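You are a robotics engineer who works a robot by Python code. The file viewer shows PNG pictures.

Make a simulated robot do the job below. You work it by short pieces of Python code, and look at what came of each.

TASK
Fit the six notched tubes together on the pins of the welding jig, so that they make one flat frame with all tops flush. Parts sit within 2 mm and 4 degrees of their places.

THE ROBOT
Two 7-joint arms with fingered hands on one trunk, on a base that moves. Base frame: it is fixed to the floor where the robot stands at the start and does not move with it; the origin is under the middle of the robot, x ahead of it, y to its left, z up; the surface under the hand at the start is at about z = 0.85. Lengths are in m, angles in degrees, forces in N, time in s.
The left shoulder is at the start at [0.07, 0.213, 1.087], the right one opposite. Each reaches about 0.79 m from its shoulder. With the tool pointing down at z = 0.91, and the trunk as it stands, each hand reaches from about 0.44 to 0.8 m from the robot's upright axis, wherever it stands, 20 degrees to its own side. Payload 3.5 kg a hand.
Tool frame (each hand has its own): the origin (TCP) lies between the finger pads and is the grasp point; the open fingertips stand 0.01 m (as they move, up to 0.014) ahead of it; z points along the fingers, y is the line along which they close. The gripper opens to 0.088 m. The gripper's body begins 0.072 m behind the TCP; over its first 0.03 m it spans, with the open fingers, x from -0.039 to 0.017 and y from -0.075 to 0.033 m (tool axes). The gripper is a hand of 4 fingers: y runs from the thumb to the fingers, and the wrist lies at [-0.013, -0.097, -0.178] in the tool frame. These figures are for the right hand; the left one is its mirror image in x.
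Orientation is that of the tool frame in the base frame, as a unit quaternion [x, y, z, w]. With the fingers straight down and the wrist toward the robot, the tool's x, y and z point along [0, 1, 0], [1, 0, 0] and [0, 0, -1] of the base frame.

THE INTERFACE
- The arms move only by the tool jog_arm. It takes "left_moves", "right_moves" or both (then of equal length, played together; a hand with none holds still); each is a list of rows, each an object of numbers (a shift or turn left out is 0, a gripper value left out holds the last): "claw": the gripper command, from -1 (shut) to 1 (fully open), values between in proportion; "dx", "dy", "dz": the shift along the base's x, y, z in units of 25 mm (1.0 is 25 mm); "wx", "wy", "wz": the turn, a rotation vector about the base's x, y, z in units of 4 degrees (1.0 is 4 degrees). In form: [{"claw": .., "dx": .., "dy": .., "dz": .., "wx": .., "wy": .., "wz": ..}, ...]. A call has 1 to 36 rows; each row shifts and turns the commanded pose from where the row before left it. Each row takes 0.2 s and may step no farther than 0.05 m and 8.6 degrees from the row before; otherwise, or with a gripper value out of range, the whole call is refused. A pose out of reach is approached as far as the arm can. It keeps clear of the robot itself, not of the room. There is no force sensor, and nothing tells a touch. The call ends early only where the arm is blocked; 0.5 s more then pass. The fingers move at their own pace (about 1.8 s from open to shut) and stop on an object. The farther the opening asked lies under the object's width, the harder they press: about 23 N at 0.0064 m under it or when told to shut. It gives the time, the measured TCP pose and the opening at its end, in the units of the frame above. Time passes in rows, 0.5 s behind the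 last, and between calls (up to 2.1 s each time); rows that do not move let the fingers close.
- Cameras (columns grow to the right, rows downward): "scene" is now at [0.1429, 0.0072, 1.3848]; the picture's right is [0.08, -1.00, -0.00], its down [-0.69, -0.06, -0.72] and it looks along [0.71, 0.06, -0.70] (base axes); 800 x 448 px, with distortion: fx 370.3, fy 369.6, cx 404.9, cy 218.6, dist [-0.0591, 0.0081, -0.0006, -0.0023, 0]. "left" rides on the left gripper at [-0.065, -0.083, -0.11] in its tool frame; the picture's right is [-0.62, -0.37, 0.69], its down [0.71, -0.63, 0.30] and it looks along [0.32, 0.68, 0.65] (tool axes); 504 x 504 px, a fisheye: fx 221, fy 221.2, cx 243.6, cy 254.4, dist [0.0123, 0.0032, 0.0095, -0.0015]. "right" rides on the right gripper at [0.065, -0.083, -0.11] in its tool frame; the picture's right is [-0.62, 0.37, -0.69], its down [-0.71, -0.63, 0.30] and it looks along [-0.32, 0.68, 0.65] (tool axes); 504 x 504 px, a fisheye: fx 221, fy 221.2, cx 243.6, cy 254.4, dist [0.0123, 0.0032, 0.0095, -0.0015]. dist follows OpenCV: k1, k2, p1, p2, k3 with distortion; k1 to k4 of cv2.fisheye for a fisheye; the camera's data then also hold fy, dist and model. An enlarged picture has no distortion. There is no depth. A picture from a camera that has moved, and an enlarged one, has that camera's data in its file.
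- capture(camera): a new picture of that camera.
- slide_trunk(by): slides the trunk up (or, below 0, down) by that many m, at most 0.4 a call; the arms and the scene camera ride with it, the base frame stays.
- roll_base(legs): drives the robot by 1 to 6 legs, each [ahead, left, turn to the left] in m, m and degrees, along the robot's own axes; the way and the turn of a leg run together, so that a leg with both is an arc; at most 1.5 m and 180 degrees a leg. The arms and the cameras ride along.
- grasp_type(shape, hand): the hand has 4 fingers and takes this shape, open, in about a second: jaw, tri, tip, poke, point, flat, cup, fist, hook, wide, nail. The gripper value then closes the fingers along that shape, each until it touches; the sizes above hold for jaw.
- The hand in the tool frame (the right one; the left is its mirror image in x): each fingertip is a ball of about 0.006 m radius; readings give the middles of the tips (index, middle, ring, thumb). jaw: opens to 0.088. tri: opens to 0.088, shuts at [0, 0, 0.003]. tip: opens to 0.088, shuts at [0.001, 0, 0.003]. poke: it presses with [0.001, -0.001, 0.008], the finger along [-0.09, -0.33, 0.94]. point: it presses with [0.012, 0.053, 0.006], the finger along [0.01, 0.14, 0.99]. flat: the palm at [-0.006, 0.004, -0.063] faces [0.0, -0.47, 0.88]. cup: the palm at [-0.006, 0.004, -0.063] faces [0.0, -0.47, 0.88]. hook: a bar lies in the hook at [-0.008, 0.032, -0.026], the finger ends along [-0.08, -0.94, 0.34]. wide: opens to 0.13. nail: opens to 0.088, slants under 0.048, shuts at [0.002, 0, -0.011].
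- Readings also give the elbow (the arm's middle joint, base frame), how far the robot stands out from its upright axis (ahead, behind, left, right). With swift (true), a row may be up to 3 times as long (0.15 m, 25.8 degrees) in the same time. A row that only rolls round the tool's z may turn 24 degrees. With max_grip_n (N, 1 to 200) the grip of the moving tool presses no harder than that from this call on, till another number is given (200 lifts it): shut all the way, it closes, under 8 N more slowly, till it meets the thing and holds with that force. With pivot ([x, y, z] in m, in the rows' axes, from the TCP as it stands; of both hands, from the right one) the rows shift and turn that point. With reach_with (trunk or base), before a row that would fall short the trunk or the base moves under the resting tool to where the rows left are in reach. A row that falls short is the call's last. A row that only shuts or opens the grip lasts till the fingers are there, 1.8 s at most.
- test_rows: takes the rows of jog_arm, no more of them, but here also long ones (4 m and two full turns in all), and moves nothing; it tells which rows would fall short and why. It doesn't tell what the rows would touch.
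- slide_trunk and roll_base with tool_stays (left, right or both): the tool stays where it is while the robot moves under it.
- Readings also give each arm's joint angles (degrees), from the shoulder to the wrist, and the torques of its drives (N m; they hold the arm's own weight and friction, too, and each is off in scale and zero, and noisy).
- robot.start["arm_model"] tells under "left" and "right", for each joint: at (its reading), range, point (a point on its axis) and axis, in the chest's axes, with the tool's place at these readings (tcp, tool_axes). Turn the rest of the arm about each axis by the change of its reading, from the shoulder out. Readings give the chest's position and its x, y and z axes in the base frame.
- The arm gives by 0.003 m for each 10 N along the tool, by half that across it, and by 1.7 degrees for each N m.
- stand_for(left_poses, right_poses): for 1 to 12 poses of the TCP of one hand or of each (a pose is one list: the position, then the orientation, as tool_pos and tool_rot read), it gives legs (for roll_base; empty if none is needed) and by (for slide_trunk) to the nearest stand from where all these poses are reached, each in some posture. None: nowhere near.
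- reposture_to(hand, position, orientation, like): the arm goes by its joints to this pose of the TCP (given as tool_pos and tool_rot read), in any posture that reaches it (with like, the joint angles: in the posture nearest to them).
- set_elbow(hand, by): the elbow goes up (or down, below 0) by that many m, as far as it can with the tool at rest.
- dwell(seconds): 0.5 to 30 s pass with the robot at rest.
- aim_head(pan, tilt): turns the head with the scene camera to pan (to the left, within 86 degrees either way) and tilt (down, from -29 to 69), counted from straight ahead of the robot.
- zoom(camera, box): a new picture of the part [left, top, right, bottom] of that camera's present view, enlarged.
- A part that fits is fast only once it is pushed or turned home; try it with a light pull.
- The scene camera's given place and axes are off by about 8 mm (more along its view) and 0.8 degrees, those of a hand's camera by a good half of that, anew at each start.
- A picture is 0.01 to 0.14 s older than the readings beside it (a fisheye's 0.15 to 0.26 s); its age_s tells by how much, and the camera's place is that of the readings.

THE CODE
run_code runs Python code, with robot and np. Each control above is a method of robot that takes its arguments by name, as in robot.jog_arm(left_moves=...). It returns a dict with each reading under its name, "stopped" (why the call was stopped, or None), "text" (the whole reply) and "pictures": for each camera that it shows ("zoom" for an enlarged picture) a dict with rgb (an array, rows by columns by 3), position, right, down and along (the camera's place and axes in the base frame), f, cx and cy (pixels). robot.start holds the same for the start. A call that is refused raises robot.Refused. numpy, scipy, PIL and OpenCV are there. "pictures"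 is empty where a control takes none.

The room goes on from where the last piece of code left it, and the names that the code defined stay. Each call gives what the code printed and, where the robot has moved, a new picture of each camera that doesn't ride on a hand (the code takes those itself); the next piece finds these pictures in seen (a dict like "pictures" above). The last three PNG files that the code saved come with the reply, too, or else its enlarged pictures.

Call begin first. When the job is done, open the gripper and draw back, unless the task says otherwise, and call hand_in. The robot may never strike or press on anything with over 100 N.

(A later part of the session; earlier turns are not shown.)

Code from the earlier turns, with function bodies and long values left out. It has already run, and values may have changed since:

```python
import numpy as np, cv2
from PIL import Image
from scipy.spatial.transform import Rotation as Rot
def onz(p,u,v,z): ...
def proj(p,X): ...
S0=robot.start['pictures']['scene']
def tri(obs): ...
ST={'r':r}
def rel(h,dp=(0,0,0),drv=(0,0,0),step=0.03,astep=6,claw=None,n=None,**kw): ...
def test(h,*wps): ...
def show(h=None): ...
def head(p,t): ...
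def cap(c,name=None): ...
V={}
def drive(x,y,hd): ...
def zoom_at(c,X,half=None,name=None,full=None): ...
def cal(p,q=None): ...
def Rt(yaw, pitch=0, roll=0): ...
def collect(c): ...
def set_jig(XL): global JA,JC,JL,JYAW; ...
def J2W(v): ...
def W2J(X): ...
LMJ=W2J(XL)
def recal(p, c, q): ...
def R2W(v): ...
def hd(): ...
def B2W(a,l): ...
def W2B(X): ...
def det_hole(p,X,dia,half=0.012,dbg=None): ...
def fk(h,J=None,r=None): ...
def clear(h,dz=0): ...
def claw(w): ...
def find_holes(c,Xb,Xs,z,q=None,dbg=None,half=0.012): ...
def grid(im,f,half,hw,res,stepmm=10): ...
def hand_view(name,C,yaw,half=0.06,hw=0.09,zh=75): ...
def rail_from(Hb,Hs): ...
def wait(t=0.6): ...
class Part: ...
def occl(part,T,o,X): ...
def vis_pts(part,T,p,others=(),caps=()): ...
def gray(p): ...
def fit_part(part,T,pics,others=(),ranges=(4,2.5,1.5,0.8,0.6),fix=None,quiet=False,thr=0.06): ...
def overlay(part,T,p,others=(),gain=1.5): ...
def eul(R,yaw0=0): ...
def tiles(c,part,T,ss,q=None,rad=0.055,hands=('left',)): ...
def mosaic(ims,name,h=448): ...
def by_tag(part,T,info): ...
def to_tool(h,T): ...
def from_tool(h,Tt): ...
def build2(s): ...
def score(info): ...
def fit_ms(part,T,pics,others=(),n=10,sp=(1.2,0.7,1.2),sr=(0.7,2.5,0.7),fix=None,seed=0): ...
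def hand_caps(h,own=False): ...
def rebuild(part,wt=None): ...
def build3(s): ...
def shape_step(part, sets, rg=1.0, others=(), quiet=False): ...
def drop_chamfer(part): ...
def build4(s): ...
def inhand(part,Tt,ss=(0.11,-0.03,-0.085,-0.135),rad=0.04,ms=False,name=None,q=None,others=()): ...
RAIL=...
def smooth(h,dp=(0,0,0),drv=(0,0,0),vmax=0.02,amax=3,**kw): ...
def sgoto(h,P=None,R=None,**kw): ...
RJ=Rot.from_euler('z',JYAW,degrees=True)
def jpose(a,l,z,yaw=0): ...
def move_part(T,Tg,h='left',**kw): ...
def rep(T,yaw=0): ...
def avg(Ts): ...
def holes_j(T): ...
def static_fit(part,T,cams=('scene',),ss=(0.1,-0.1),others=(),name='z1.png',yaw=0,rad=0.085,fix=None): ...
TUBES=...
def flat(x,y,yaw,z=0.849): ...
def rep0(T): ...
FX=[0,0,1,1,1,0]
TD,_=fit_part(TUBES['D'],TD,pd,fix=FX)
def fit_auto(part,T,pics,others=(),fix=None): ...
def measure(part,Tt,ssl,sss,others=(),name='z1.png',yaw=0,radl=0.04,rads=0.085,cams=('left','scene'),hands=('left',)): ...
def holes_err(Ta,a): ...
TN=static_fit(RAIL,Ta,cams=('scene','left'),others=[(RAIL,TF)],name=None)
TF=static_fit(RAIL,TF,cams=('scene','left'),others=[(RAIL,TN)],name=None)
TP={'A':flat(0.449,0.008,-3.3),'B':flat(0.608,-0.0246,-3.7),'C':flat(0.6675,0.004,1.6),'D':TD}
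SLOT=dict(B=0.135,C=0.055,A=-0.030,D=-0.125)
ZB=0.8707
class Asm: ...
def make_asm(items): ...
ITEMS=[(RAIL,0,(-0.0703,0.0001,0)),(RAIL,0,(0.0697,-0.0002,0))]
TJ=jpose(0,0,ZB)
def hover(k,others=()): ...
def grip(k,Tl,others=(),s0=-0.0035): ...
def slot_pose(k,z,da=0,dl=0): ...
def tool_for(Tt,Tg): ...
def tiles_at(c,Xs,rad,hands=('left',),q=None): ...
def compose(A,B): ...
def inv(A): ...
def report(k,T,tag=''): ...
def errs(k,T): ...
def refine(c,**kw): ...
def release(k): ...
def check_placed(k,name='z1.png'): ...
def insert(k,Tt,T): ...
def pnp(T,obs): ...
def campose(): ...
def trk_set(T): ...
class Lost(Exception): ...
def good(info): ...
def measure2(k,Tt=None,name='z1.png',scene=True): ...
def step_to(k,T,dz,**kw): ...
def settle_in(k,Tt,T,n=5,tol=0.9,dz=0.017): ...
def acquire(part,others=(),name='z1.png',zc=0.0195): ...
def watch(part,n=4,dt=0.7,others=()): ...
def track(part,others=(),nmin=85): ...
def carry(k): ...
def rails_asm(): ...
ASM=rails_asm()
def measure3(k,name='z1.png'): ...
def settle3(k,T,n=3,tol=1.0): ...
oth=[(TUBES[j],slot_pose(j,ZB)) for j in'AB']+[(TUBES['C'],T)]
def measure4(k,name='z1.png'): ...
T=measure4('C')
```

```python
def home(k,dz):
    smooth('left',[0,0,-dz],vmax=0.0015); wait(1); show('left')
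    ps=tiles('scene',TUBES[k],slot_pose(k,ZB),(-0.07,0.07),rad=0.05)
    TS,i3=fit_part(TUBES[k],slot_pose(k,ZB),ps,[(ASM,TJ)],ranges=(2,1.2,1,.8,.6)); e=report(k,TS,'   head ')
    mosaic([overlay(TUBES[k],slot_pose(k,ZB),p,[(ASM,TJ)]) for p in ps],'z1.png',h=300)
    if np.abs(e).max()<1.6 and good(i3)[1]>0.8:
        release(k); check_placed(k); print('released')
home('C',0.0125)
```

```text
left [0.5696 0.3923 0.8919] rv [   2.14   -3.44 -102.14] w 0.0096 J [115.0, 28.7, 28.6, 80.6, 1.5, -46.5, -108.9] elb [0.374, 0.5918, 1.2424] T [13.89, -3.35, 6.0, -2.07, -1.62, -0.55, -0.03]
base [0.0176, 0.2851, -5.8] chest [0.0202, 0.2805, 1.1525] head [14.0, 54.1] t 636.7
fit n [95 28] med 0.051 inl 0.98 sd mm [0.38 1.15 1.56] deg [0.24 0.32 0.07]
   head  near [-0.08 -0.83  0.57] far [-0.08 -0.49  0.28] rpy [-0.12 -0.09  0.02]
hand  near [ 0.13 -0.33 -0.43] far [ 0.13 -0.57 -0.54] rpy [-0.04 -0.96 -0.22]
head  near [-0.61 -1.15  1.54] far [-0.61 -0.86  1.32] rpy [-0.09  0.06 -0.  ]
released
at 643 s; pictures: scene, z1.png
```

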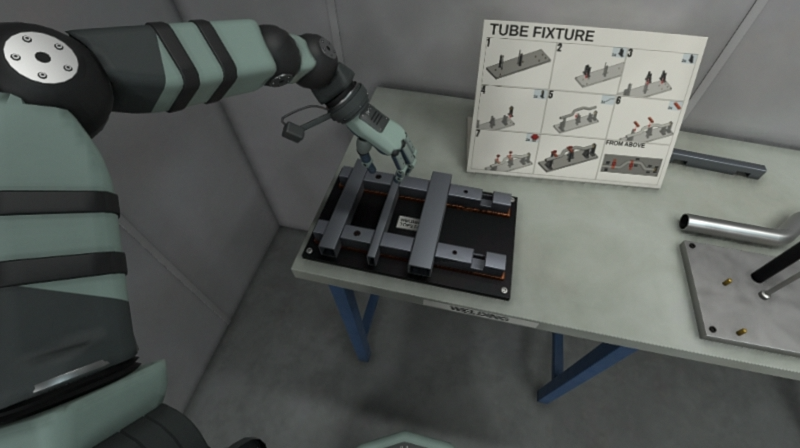

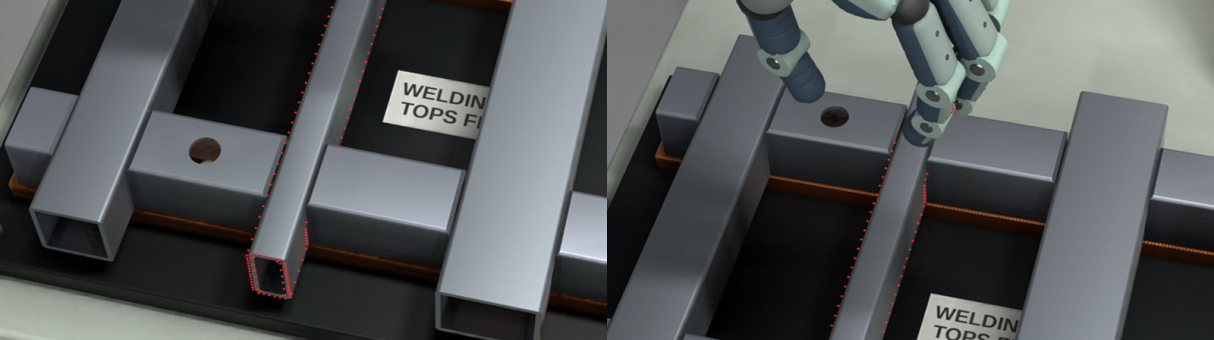

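```python
ITEMS.append((TUBES['C'],-90,(-0.0001,0.0546,0.0))); ASM=rails_asm()
sgoto('left',R2W([0.50,0.18,1.17]),Rt(hd()),vmax=0.04,amax=7)
drive(*B2W(-0.01,-0.42),hd()); drive(*B2W(0.15,-0.42),-4.8); head(12,42); wait(); show()
pd=tiles('scene',TUBES['D'],TD,(-0.02,),rad=0.135); TP['D'],_=fit_auto(TUBES['D'],TD,pd,fix=FX); rep0(TP['D'])
mosaic([overlay(TUBES['D'],TP['D'],pd[0])],'z1.png')
fs=cal(cap('scene'))
print('sheet top right',W2B(tri([(cal(S0),529,66),(cal(V['s1']),281,90),(cal(V['s3']),204,103)])[0]))
G=TP['D'][0].apply([0,-0.002,0.02])+TP['D'][1]; test('left',(G+[0,0,0.13],Rt(-8.2)),(G,None))
```

```text
left [ 0.6311 -0.2906  1.1725] rv [ 0.41 -0.08 -4.3 ] w 0.0342 J [162.3, 27.6, 41.8, 107.2, 53.1, -20.9, -16.9] elb [0.3177, -0.1149, 1.406] T [8.3, -3.11, 4.28, -4.11, -0.42, 0.63, -0.07]
right [ 0.5514 -0.7925  1.2401] rv [ 0.08  0.41 -4.3 ] w 0.0876 J [169.8, 46.7, 45.1, 94.4, 77.0, -27.1, -50.5] elb [0.2169, -0.8541, 1.3634] T [9.01, -6.62, 6.52, -2.66, -1.02, 0.36, 0.0]
base [0.1163, -0.4304, -4.2] chest [0.1209, -0.4317, 1.1539] head [12.1, 42.0] t 656.3
fit n [204] med 0.104 inl 0.8 sd mm [0.06 0.07 0.  ] deg [0.   0.   0.05]
   world [ 0.8309 -0.3075  0.849 ] rpy [-0.    0.   -6.71] bench [ 0.8537 -0.237   0.849 ]
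sheet top right [ 0.9105 -0.0961  1.1113]
every row is in reach
left fingertips at the last pose, as now bent (base frame): [[0.852, -0.316, 0.864], [0.854, -0.303, 0.864], [0.857, -0.289, 0.866], [0.807, -0.305, 0.865]]
at 656 s; pictures: scene, z1.png
```

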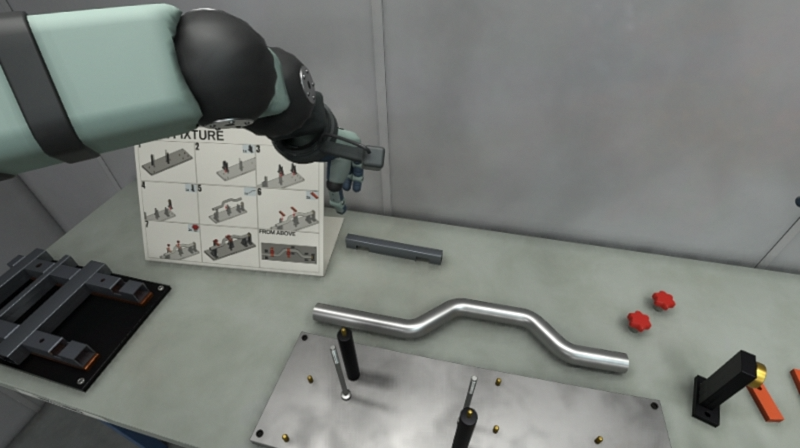

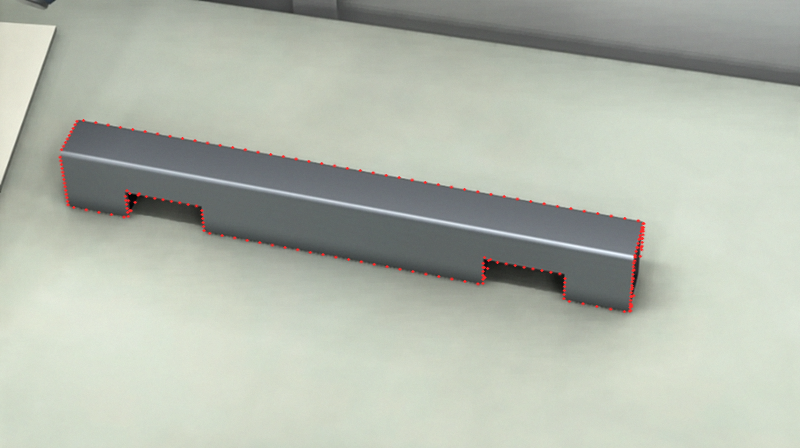

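```python
Tl=hover('D'); clear('left',-0.033); print([W2B(p).round(3).tolist() for p in fk('left')[3:]]); cap('left','z2.png');
```

```text
left [ 0.8343 -0.3097  0.902 ] rv [ 0.08 -0.08 -8.28] w 0.0362 J [108.0, 10.7, 31.5, 57.3, 24.5, -11.4, -29.0] elb [0.4927, -0.207, 1.2238] T [16.49, -0.06, 2.79, -4.07, -0.66, 0.55, -0.03]
base [0.1163, -0.4304, -4.2] chest [0.1219, -0.4321, 1.1544] head [12.1, 42.0] t 661.9
fit n [62 25 43 56] med 0.052 inl 0.97 sd mm [0.11 0.08 0.19] deg [0.15 0.37 0.08]
   world [ 0.8307 -0.3078  0.8486] rpy [ 0.06  1.07 -6.64] bench [ 0.8535 -0.2374  0.8486]
   world [ 0.8309 -0.3075  0.849 ] rpy [-0.    0.   -6.71] bench [ 0.8537 -0.237   0.849 ]
y0 23 0.12 | y1 6 -0.33 | y2 6 -0.13 | y3 8 0.0 | y4 11 0.06 | y5 23 -0.05 | 
axis distance to posts [0.149 0.298 0.161 0.278] wrist pts [ 0.684 -0.283  1.132] [ 0.737 -0.283  1.083] [ 0.77  -0.288  1.039]
[[0.509, -0.165, 1.221], [0.705, -0.225, 1.132], [0.758, -0.221, 1.083], [0.791, -0.223, 1.039], [0.855, -0.239, 0.905]]
at 662 s; pictures: scene, z1.png, z2.png
```

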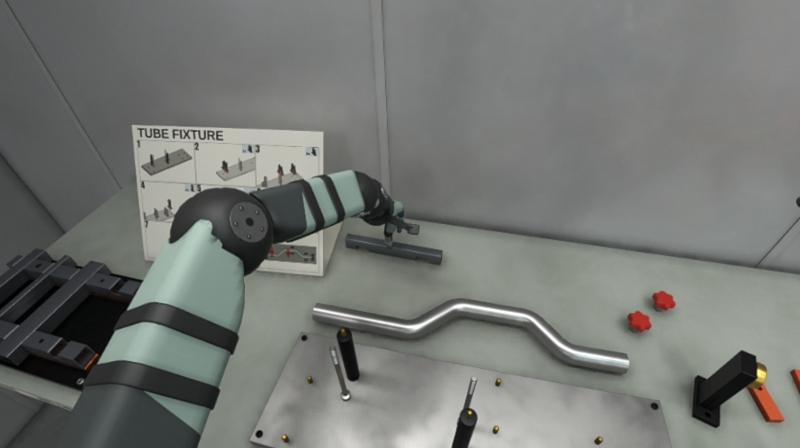

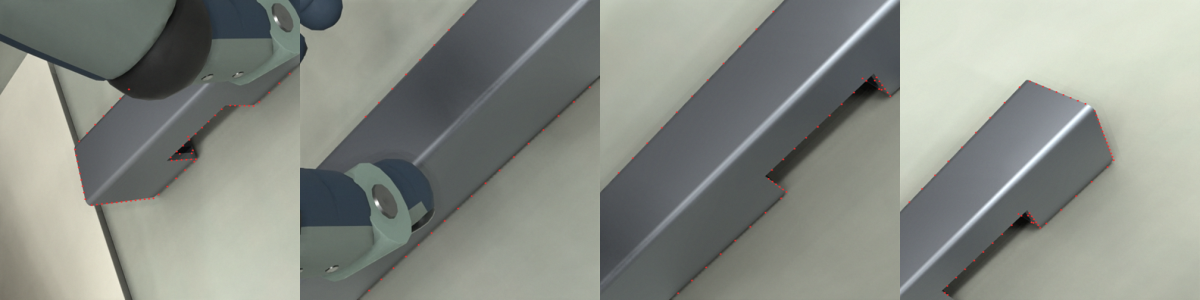

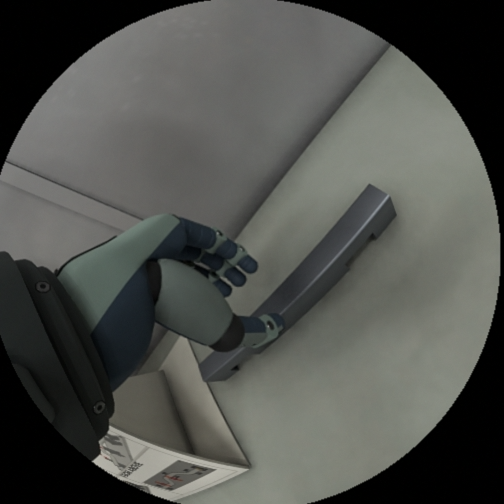

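```python
part=TUBES['D']; y=eul(Tl[0])[2]; Tf=flat(Tl[1][0],Tl[1][1],y,Tl[1][2]); G=Tf[0].apply([0.0005,-0.0025,0.021])+Tf[1]
sgoto('left',G,Rt(y-2.5),vmax=0.008); wait()
rel('left',claw=-1,n=1,max_grip_n=12); wait(1.5); show('left'); print(ST['r']['left_fingertips'])
assert 0.010<ST['r']['left_gripper_width']<0.022
smooth('left',[0,0,0.012],vmax=0.003); smooth('left',-JL*0.03+[0,0,0.015],vmax=0.006); wait(2)
Tt,T=acquire(part); rep0(T); Tt,T=watch(part,2)
```

```text
left [ 0.8304 -0.3119  0.8697] rv [-0.49 -0.16 -8.76] w 0.0135 J [104.1, 10.8, 31.1, 56.7, 21.8, -8.8, -28.9] elb [0.4932, -0.2055, 1.202] T [15.94, -0.38, 2.56, -3.5, -0.56, 0.36, -0.09]
base [0.1163, -0.4304, -4.2] chest [0.1219, -0.4322, 1.1544] head [12.1, 42.0] t 667.4
[[-0.0056, 0.0122, 0.0042], [0.0103, 0.0114, 0.0031], [0.0227, 0.0122, 0.0007], [0.0006, -0.0162, 0.0025]]
acquire 174 0.94 1 in tool [ 2.6 -1.9 21.9] [-1.02  0.8   2.93]
   world [ 0.827  -0.3376  0.8754] rpy [-1.5   0.62 -5.84] bench [ 0.8523 -0.2674  0.8754]
673.8 (155, 0.94, 0) [-1.02  0.95  2.9 ] [ 2.6 -1.9 21.9] [[-4.9, 12.0], [8.8, 13.0], [24.1, 12.2], [0.6, -16.2]] 0.0129
674.5 (157, 0.93, 0) [-1.01  0.95  2.9 ] [ 2.6 -1.9 21.9] [[-4.9, 12.0], [8.8, 13.0], [24.1, 12.2], [0.6, -16.2]] 0.0129
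at 675 s; pictures: scene, z1.png
```

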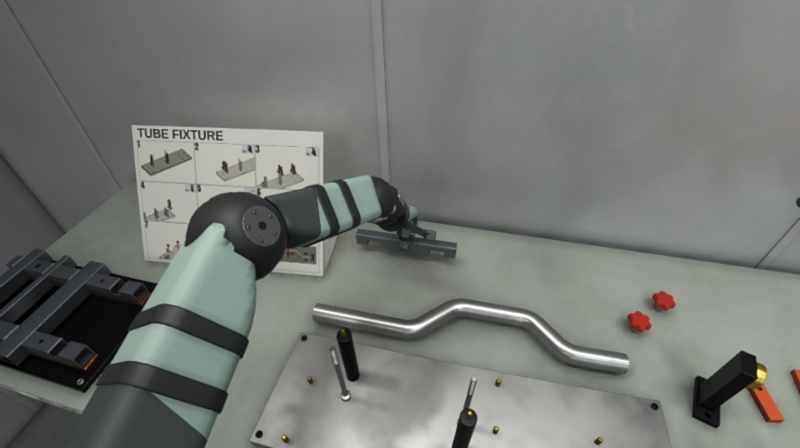

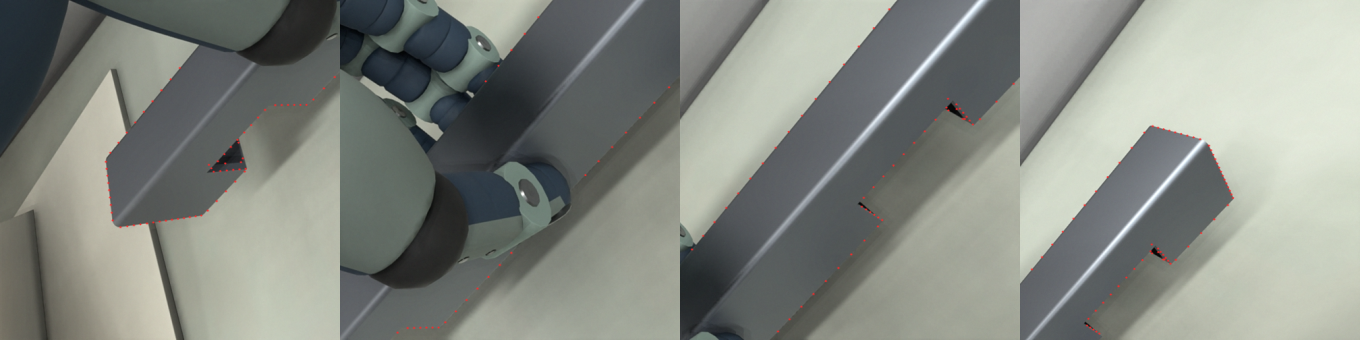

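```python
smooth('left',[-0.02,-0.01,0.10],vmax=0.015)
smooth('left',[-0.04,0,0.125],vmax=0.02)
sgoto('left',R2W([0.54,0.14,1.12]),None,vmax=0.02); Tt,T=watch(part,1,1.0)
drive(*B2W(-0.01,-0.42),hd()); Tt,T=watch(part,1,1.0)
measure2_old=measure2
measure2=lambda k: (None,measure4(k))
_,T=carry('D'); measure2=measure2_old
```

```text
682.5 (171, 0.94, 0) [-1.86  0.01  4.6 ] [ 3.  -3.3 23.6] [[-4.9, 12.0], [9.1, 11.2], [22.7, 10.9], [-1.3, -16.0]] 0.0124
685.4 (173, 0.96, 0) [-2.5   0.28  4.13] [ 2.5 -2.2 21.7] [[-4.9, 12.0], [9.1, 11.2], [22.7, 10.9], [-0.4, -15.9]] 0.0124
every row is in reach
left fingertips at the last pose, as now bent (base frame): [[0.547, 0.204, 0.883], [0.561, 0.202, 0.883], [0.575, 0.2, 0.888], [0.556, 0.23, 0.885]]
(177, 0.96, 0)
   jig frame mm [   1.02 -124.35  979.66] rpy [-0.26  0.23  0.29]
left [0.552  0.2131 0.946 ] rv [  2.66  -3.03 -97.54] w 0.0129 J [121.5, 26.4, 28.8, 80.7, 1.3, -48.6, -101.0] elb [0.3255, 0.4162, 1.2709] T [15.08, -2.32, 5.99, -3.31, -1.49, -0.09, -0.02]
base [-0.0084, 0.1017, -3.8] chest [-0.0049, 0.101, 1.1527] head [13.9, 54.0] t 703.3
   hand near [-2.78 -0.3  52.47] far [-2.79  0.55 53.79] rpy [0.54 0.29 0.23]
   head near [-1.75 -0.17 52.6 ] far [-1.75  0.75 53.42] rpy [0.34 0.24 0.26]
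    (177, 0.94, 0) [(265, np.float64(0.85)), (142, np.float64(0.93))] T [15.08, -2.32, 5.99, -3.31, -1.49, -0.09, -0.02]
at 703 s; pictures: scene, z1.png
```

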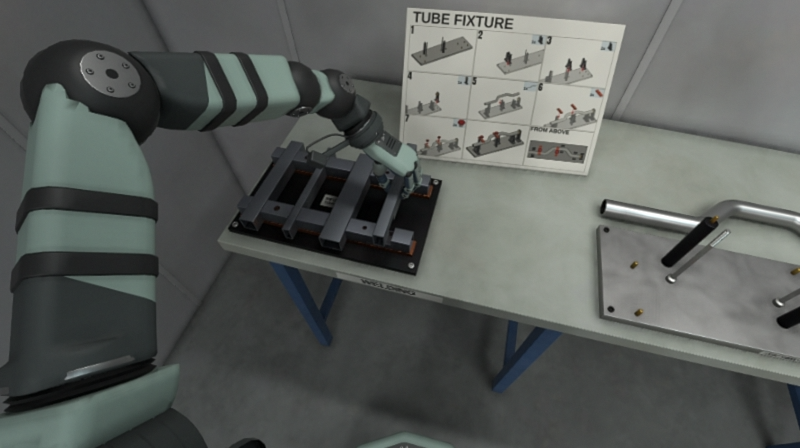

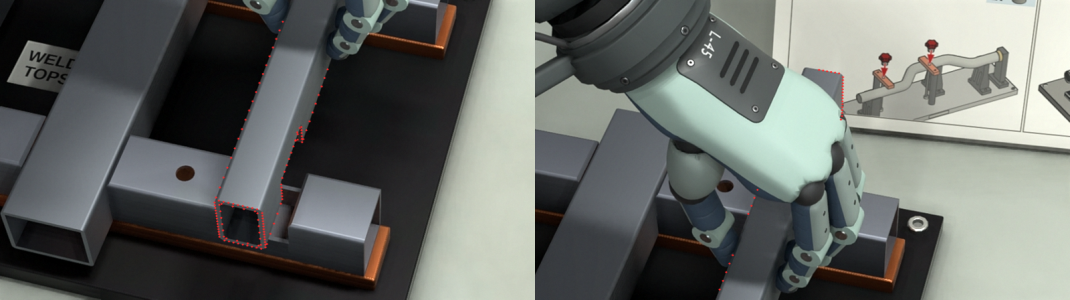

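```python
step_to('D',T,0.034,vmax=0.003); wait(2.5); T=measure4('D',None)
step_to('D',T,0.020,gr=0.6); wait(2.5); T=measure4('D',None)
step_to('D',T,0.0168,g=0.85,gr=0.65,vmax=0.0008); wait(2.5); T=measure4('D')
```

```text
hand near [ 0.29 -1.44 34.96] far [ 0.27  1.17 34.16] rpy [-0.33 -0.16  0.95]
   head near [ 1.03 -0.83 34.93] far [ 1.02  0.59 33.69] rpy [-0.51  0.03  0.46]
    (175, 0.95, 0) [(236, np.float64(0.86)), (145, np.float64(0.94))] T [14.97, -2.16, 5.98, -3.16, -1.47, -0.12, -0.04]
   hand near [-0.28 -1.23 19.97] far [-0.31  1.8  20.13] rpy [0.06 1.11 1.12]
   head near [ 0.19 -1.21 20.7 ] far [ 0.16  1.75 20.17] rpy [-0.22  1.33  1.09]
    (162, 0.93, 0) [(218, np.float64(0.86)), (139, np.float64(0.93))] T [15.28, -2.28, 5.83, -2.99, -1.5, -0.15, -0.03]
   hand near [-0.49 -0.32 16.76] far [-0.51  2.51 18.03] rpy [ 0.52 -1.76  1.02]
   head near [ 0.24 -0.26 17.38] far [ 0.22  2.51 17.9 ] rpy [ 0.21 -1.56  1.  ]
    (162, 0.92, 0) [(201, np.float64(0.82)), (139, np.float64(0.92))] T [15.56, -2.05, 5.99, -3.3, -1.48, -0.17, -0.02]
at 718 s; pictures: scene, z1.png
```

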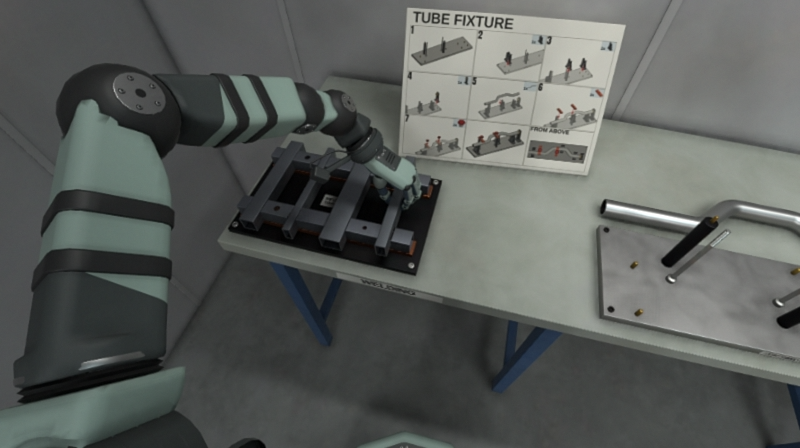

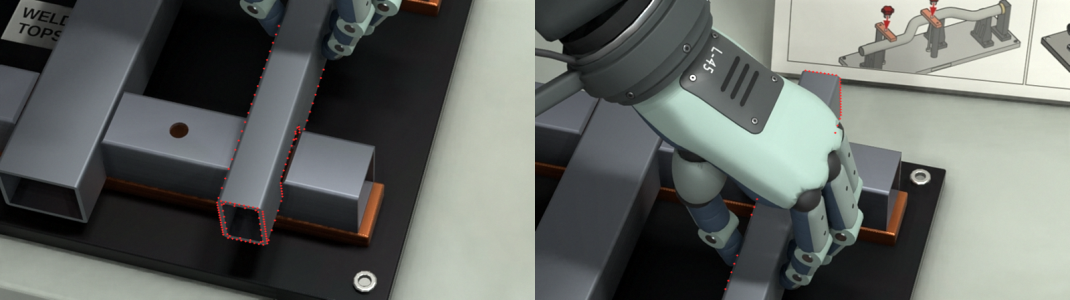

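```python
for i in range(3):
    step_to('D',T,0.0166,g=0.85,gr=0.65,vmax=0.0008); wait(2.5); T=measure4('D'); e=errs('D',T)
    if np.abs(e[:,:2]).max()<1.0 and e[:,2].max()<18.5:
        step_to('D',T,0.0115,g=0.7,gr=0.4,vmax=0.0008); wait(2); T=measure4('D'); break
```

```text
hand near [-0.41 -0.7  16.17] far [-0.41 -0.37 15.84] rpy [-0.14 -0.14  0.01]
   head near [ 0.23 -0.7  16.92] far [ 0.23 -0.46 15.76] rpy [-0.47  0.11 -0.03]
    (156, 0.94, 0) [(205, np.float64(0.83)), (134, np.float64(0.91))] T [15.49, -2.07, 5.85, -2.95, -1.48, -0.15, -0.03]
   hand near [-0.78 -0.74  9.43] far [-0.79 -0.29 10.96] rpy [0.62 0.06 0.06]
   head near [-0.28 -0.79 10.72] far [-0.29 -0.41 11.53] rpy [0.33 0.31 0.03]
    (123, 0.95, 20) [(204, np.float64(0.88)), (130, np.float64(0.94))] T [14.89, -1.86, 5.17, -2.84, -1.23, -0.58, 0.02]
at 727 s; pictures: scene, z1.png
```

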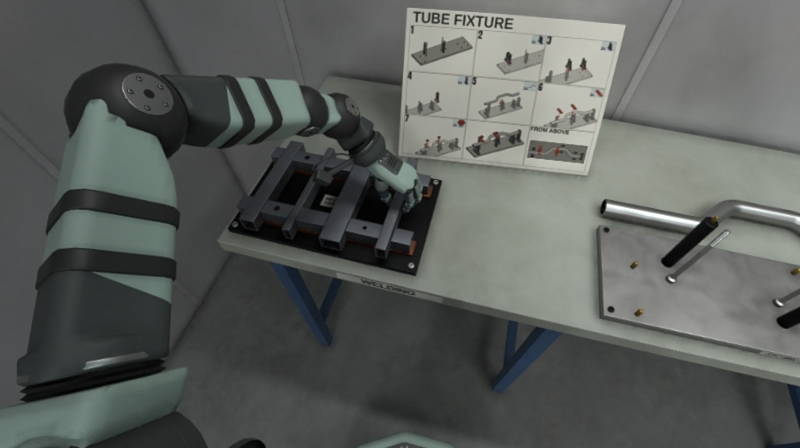

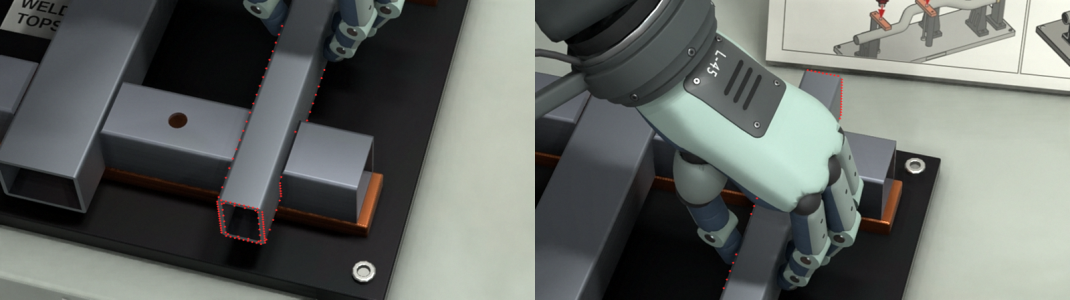

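```python
smooth('left',JA*0.0003,JL*0.3,vmax=0.001,amax=0.3)
home('D',0.0115)
```

```text
left [0.5536 0.2124 0.8925] rv [  2.58  -2.77 -99.38] w 0.0135 J [113.4, 25.3, 29.6, 76.6, 0.6, -46.9, -105.5] elb [0.3432, 0.405, 1.2374] T [15.3, -1.58, 5.67, -3.14, -1.53, -0.12, -0.05]
base [-0.0084, 0.1017, -3.8] chest [-0.0048, 0.101, 1.1528] head [13.9, 54.0] t 731.3
fit n [104  32] med 0.054 inl 0.94 sd mm [0.29 0.97 1.28] deg [0.19 0.31 0.06]
   head  near [ 0.26 -0.49  0.81] far [ 0.26 -0.23  0.23] rpy [-0.24  0.64 -0.02]
hand  near [0.22 0.03 1.71] far [ 0.2  -0.44  0.01] rpy [-0.7  -0.78 -0.31]
head  near [-0.26 -0.88  1.32] far [-0.26 -0.78  1.32] rpy [-0.    0.19 -0.08]
released
at 738 s; pictures: scene, z1.png
```

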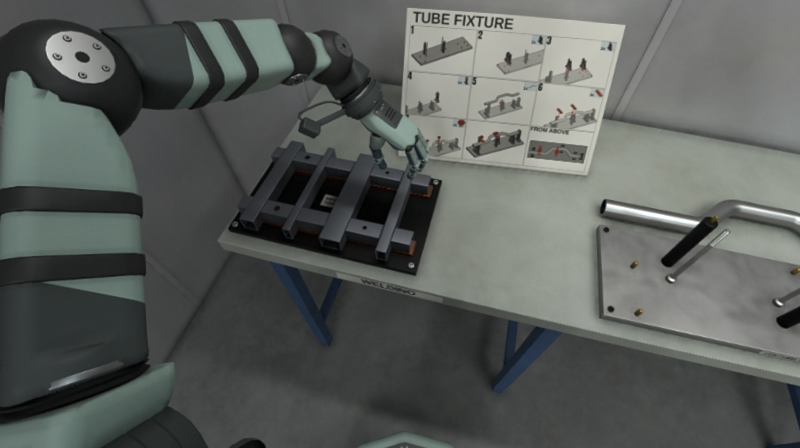

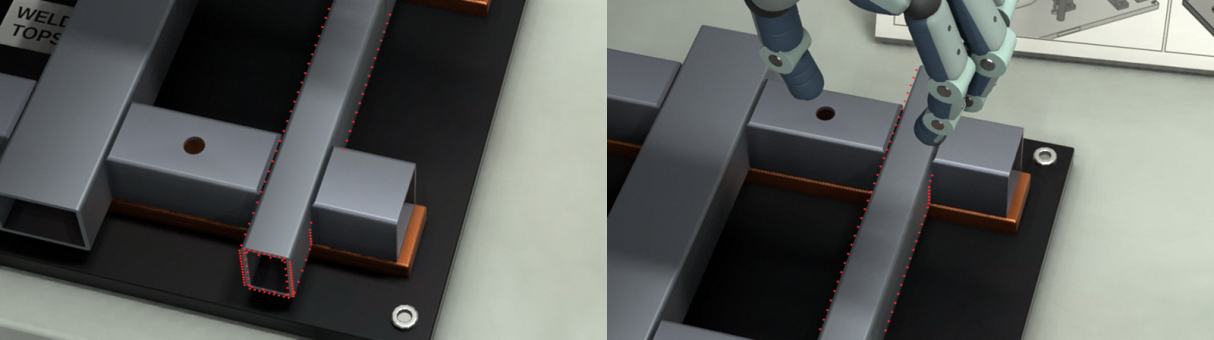

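```python
sgoto('left',R2W([0.48,0.33,1.20]),Rt(hd()),vmax=0.04,amax=7)
FV=[]
def grab():
    wait(0.8); FV.extend(tiles_at('scene',[J2W([a,l,0.89]) for a in(-.08,.07) for l in(-.12,0,.12)],0.06))
drive(*B2W(-0.01,0.05),-4.8); head(30,48); grab()
drive(*B2W(-0.15,0.40),-4.8); head(0,42); grab()
drive(*B2W(0.02,0.52),-4.8); head(-15,55); grab(); show()
PT={'near':(RAIL,TN),'far':(RAIL,TF),**{k:(TUBES[k],slot_pose(k,ZB)) for k in 'BCAD'}}
for k,(part,T0) in list(PT.items()):
    oth=[v for j,v in PT.items() if j!=k]
    T,info=fit_part(part,T0,FV,oth,ranges=(1.5,1,.8,.6,.6),quiet=True); PT[k]=(part,T)
    L=part.L/2; top=W2J(T[0].apply([[0,-L,.03],[0,L,.03]])+T[1])*1e3
    print(k,good(info)[0],round(good(info)[1],2),'centre',(W2J(T[1])*1e3).round(2),'top z at ends',top[:,2].round(2),'rpy',eul(Rot.from_euler('z',0 if part is RAIL else 90,degrees=True)*RJ.inv()*T[0]))
zoom_at('scene',J2W([0,0,.89]),half=170,name='z1.png',full=cal(cap('scene')));
```

```text
STOPPED: stopped in leg 1: the robot was blocked (the scanner: something stands in the base's way); the commanded pose is now the measured one
left [0.4453 0.7373 1.2016] rv [ 0.41  0.41 -4.62] w 0.0364 J [167.7, 48.5, 41.0, 98.3, 70.4, -23.2, -48.1] elb [0.1097, 0.8552, 1.3561] T [7.44, -9.72, 5.68, -3.27, -0.96, 0.49, -0.05]
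right [0.3757 0.0856 1.2401] rv [ 0.24  0.24 -4.13] w 0.0876 J [170.1, 46.6, 45.2, 94.3, 77.2, -27.3, -50.7] elb [0.0403, 0.0229, 1.3628] T [9.14, -6.28, 6.5, -2.67, -0.97, 0.35, -0.02]
base [-0.0598, 0.4465, -4.1] chest [-0.0541, 0.4448, 1.1543] head [-14.9, 55.0] t 757.8
near 1119 0.76 centre [-69.7   -0.04 870.38] top z at ends [900.42 900.34] rpy [-0.01  0.52 -0.01]
far 1142 0.76 centre [ 70.18  -0.15 870.23] top z at ends [900.22 900.23] rpy [0.   0.98 0.02]
B 871 0.9 centre [  0.64 134.85 869.89] top z at ends [899.92 899.86] rpy [-0.02 -0.22 -0.28]
C 627 0.85 centre [  0.42  54.52 869.89] top z at ends [899.9  899.88] rpy [-0.01 -0.08 -0.1 ]
A 1084 0.9 centre [  0.26 -30.32 870.  ] top z at ends [899.99 900.02] rpy [ 0.01 -0.05 -0.1 ]
D 796 0.89 centre [   0.74 -125.5   869.91] top z at ends [899.85 899.98] rpy [ 0.03 -0.08 -0.07]
at 758 s; pictures: scene, z1.png
```

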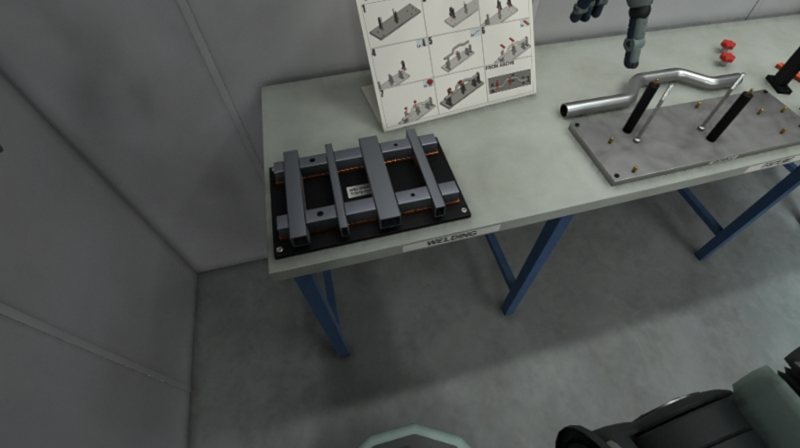

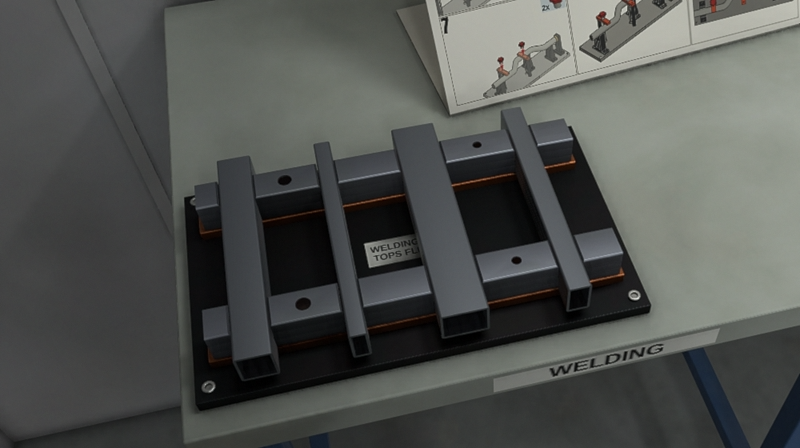

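```python
rel('left',claw=1,n=1,max_grip_n=200); head(-35,38); wait(2); show()
fN=cal(cap('scene')); f1=cal(V['s1'])
pts={'sheetR':onz(f1,288,240,.849),'sheetL':onz(f1,89,250,.849),'bentL':onz(f1,286,271,.866),'bentR':onz(f1,588,272,.866),'knob1':onz(f1,592,235,.882),'knob2':onz(f1,609,216,.882),'scrNL':onz(f1,248,388,.865),'scrFR':onz(f1,617,301,.865)}
im=np.asarray(fN['rgb']).astype(np.uint8).copy(); im=cv2.resize(im,None,fx=1.6,fy=1.6,interpolation=cv2.INTER_CUBIC)
for n,X in pts.items():
    u,v=(proj(fN,X)[0]+0.5)*1.6; cv2.circle(im,(int(u),int(v)),5,(255,255,0),1)
for X in J2W(LMJ[:4]): u,v=(proj(fN,X)[0]+0.5)*1.6; cv2.circle(im,(int(u),int(v)),7,(255,255,0),1)
Image.fromarray(im).save('z1.png')
```

```text
left [0.4453 0.7373 1.2016] rv [ 0.41  0.41 -4.78] w 0.0858 J [167.7, 48.5, 41.0, 98.3, 70.4, -23.2, -48.1] elb [0.1097, 0.8552, 1.3561] T [7.32, -9.88, 5.58, -3.12, -0.97, 0.43, -0.05]
right [0.3757 0.0856 1.2401] rv [ 0.24  0.24 -4.13] w 0.0876 J [170.1, 46.6, 45.2, 94.3, 77.2, -27.3, -50.7] elb [0.0403, 0.0229, 1.3628] T [8.65, -6.51, 6.52, -2.59, -0.99, 0.35, 0.0]
base [-0.0598, 0.4465, -4.1] chest [-0.0541, 0.4448, 1.1543] head [-35.0, 38.1] t 762.5
at 762 s; pictures: scene, z1.png
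```

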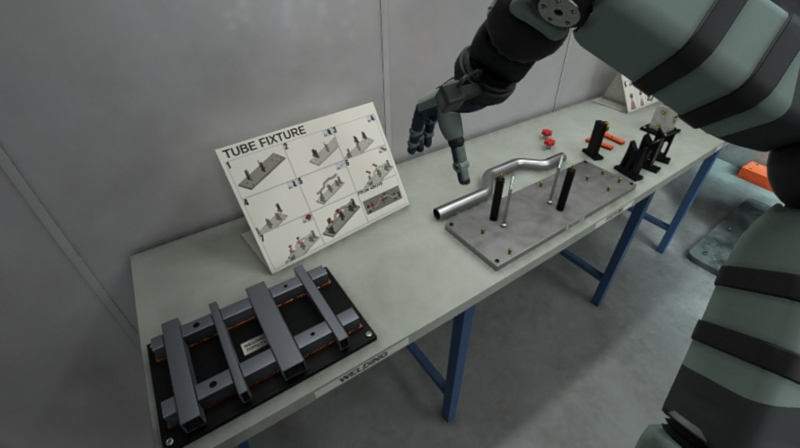

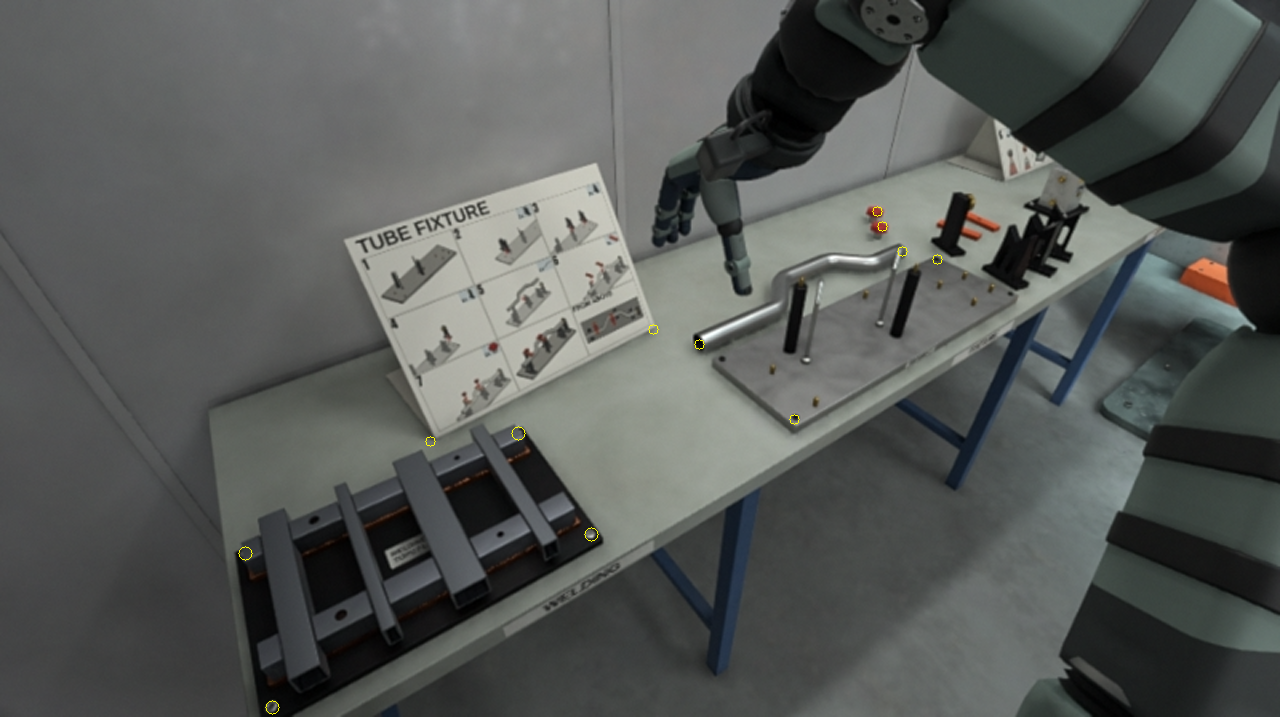

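Request:
hand_in()

```text
Handed in.
```

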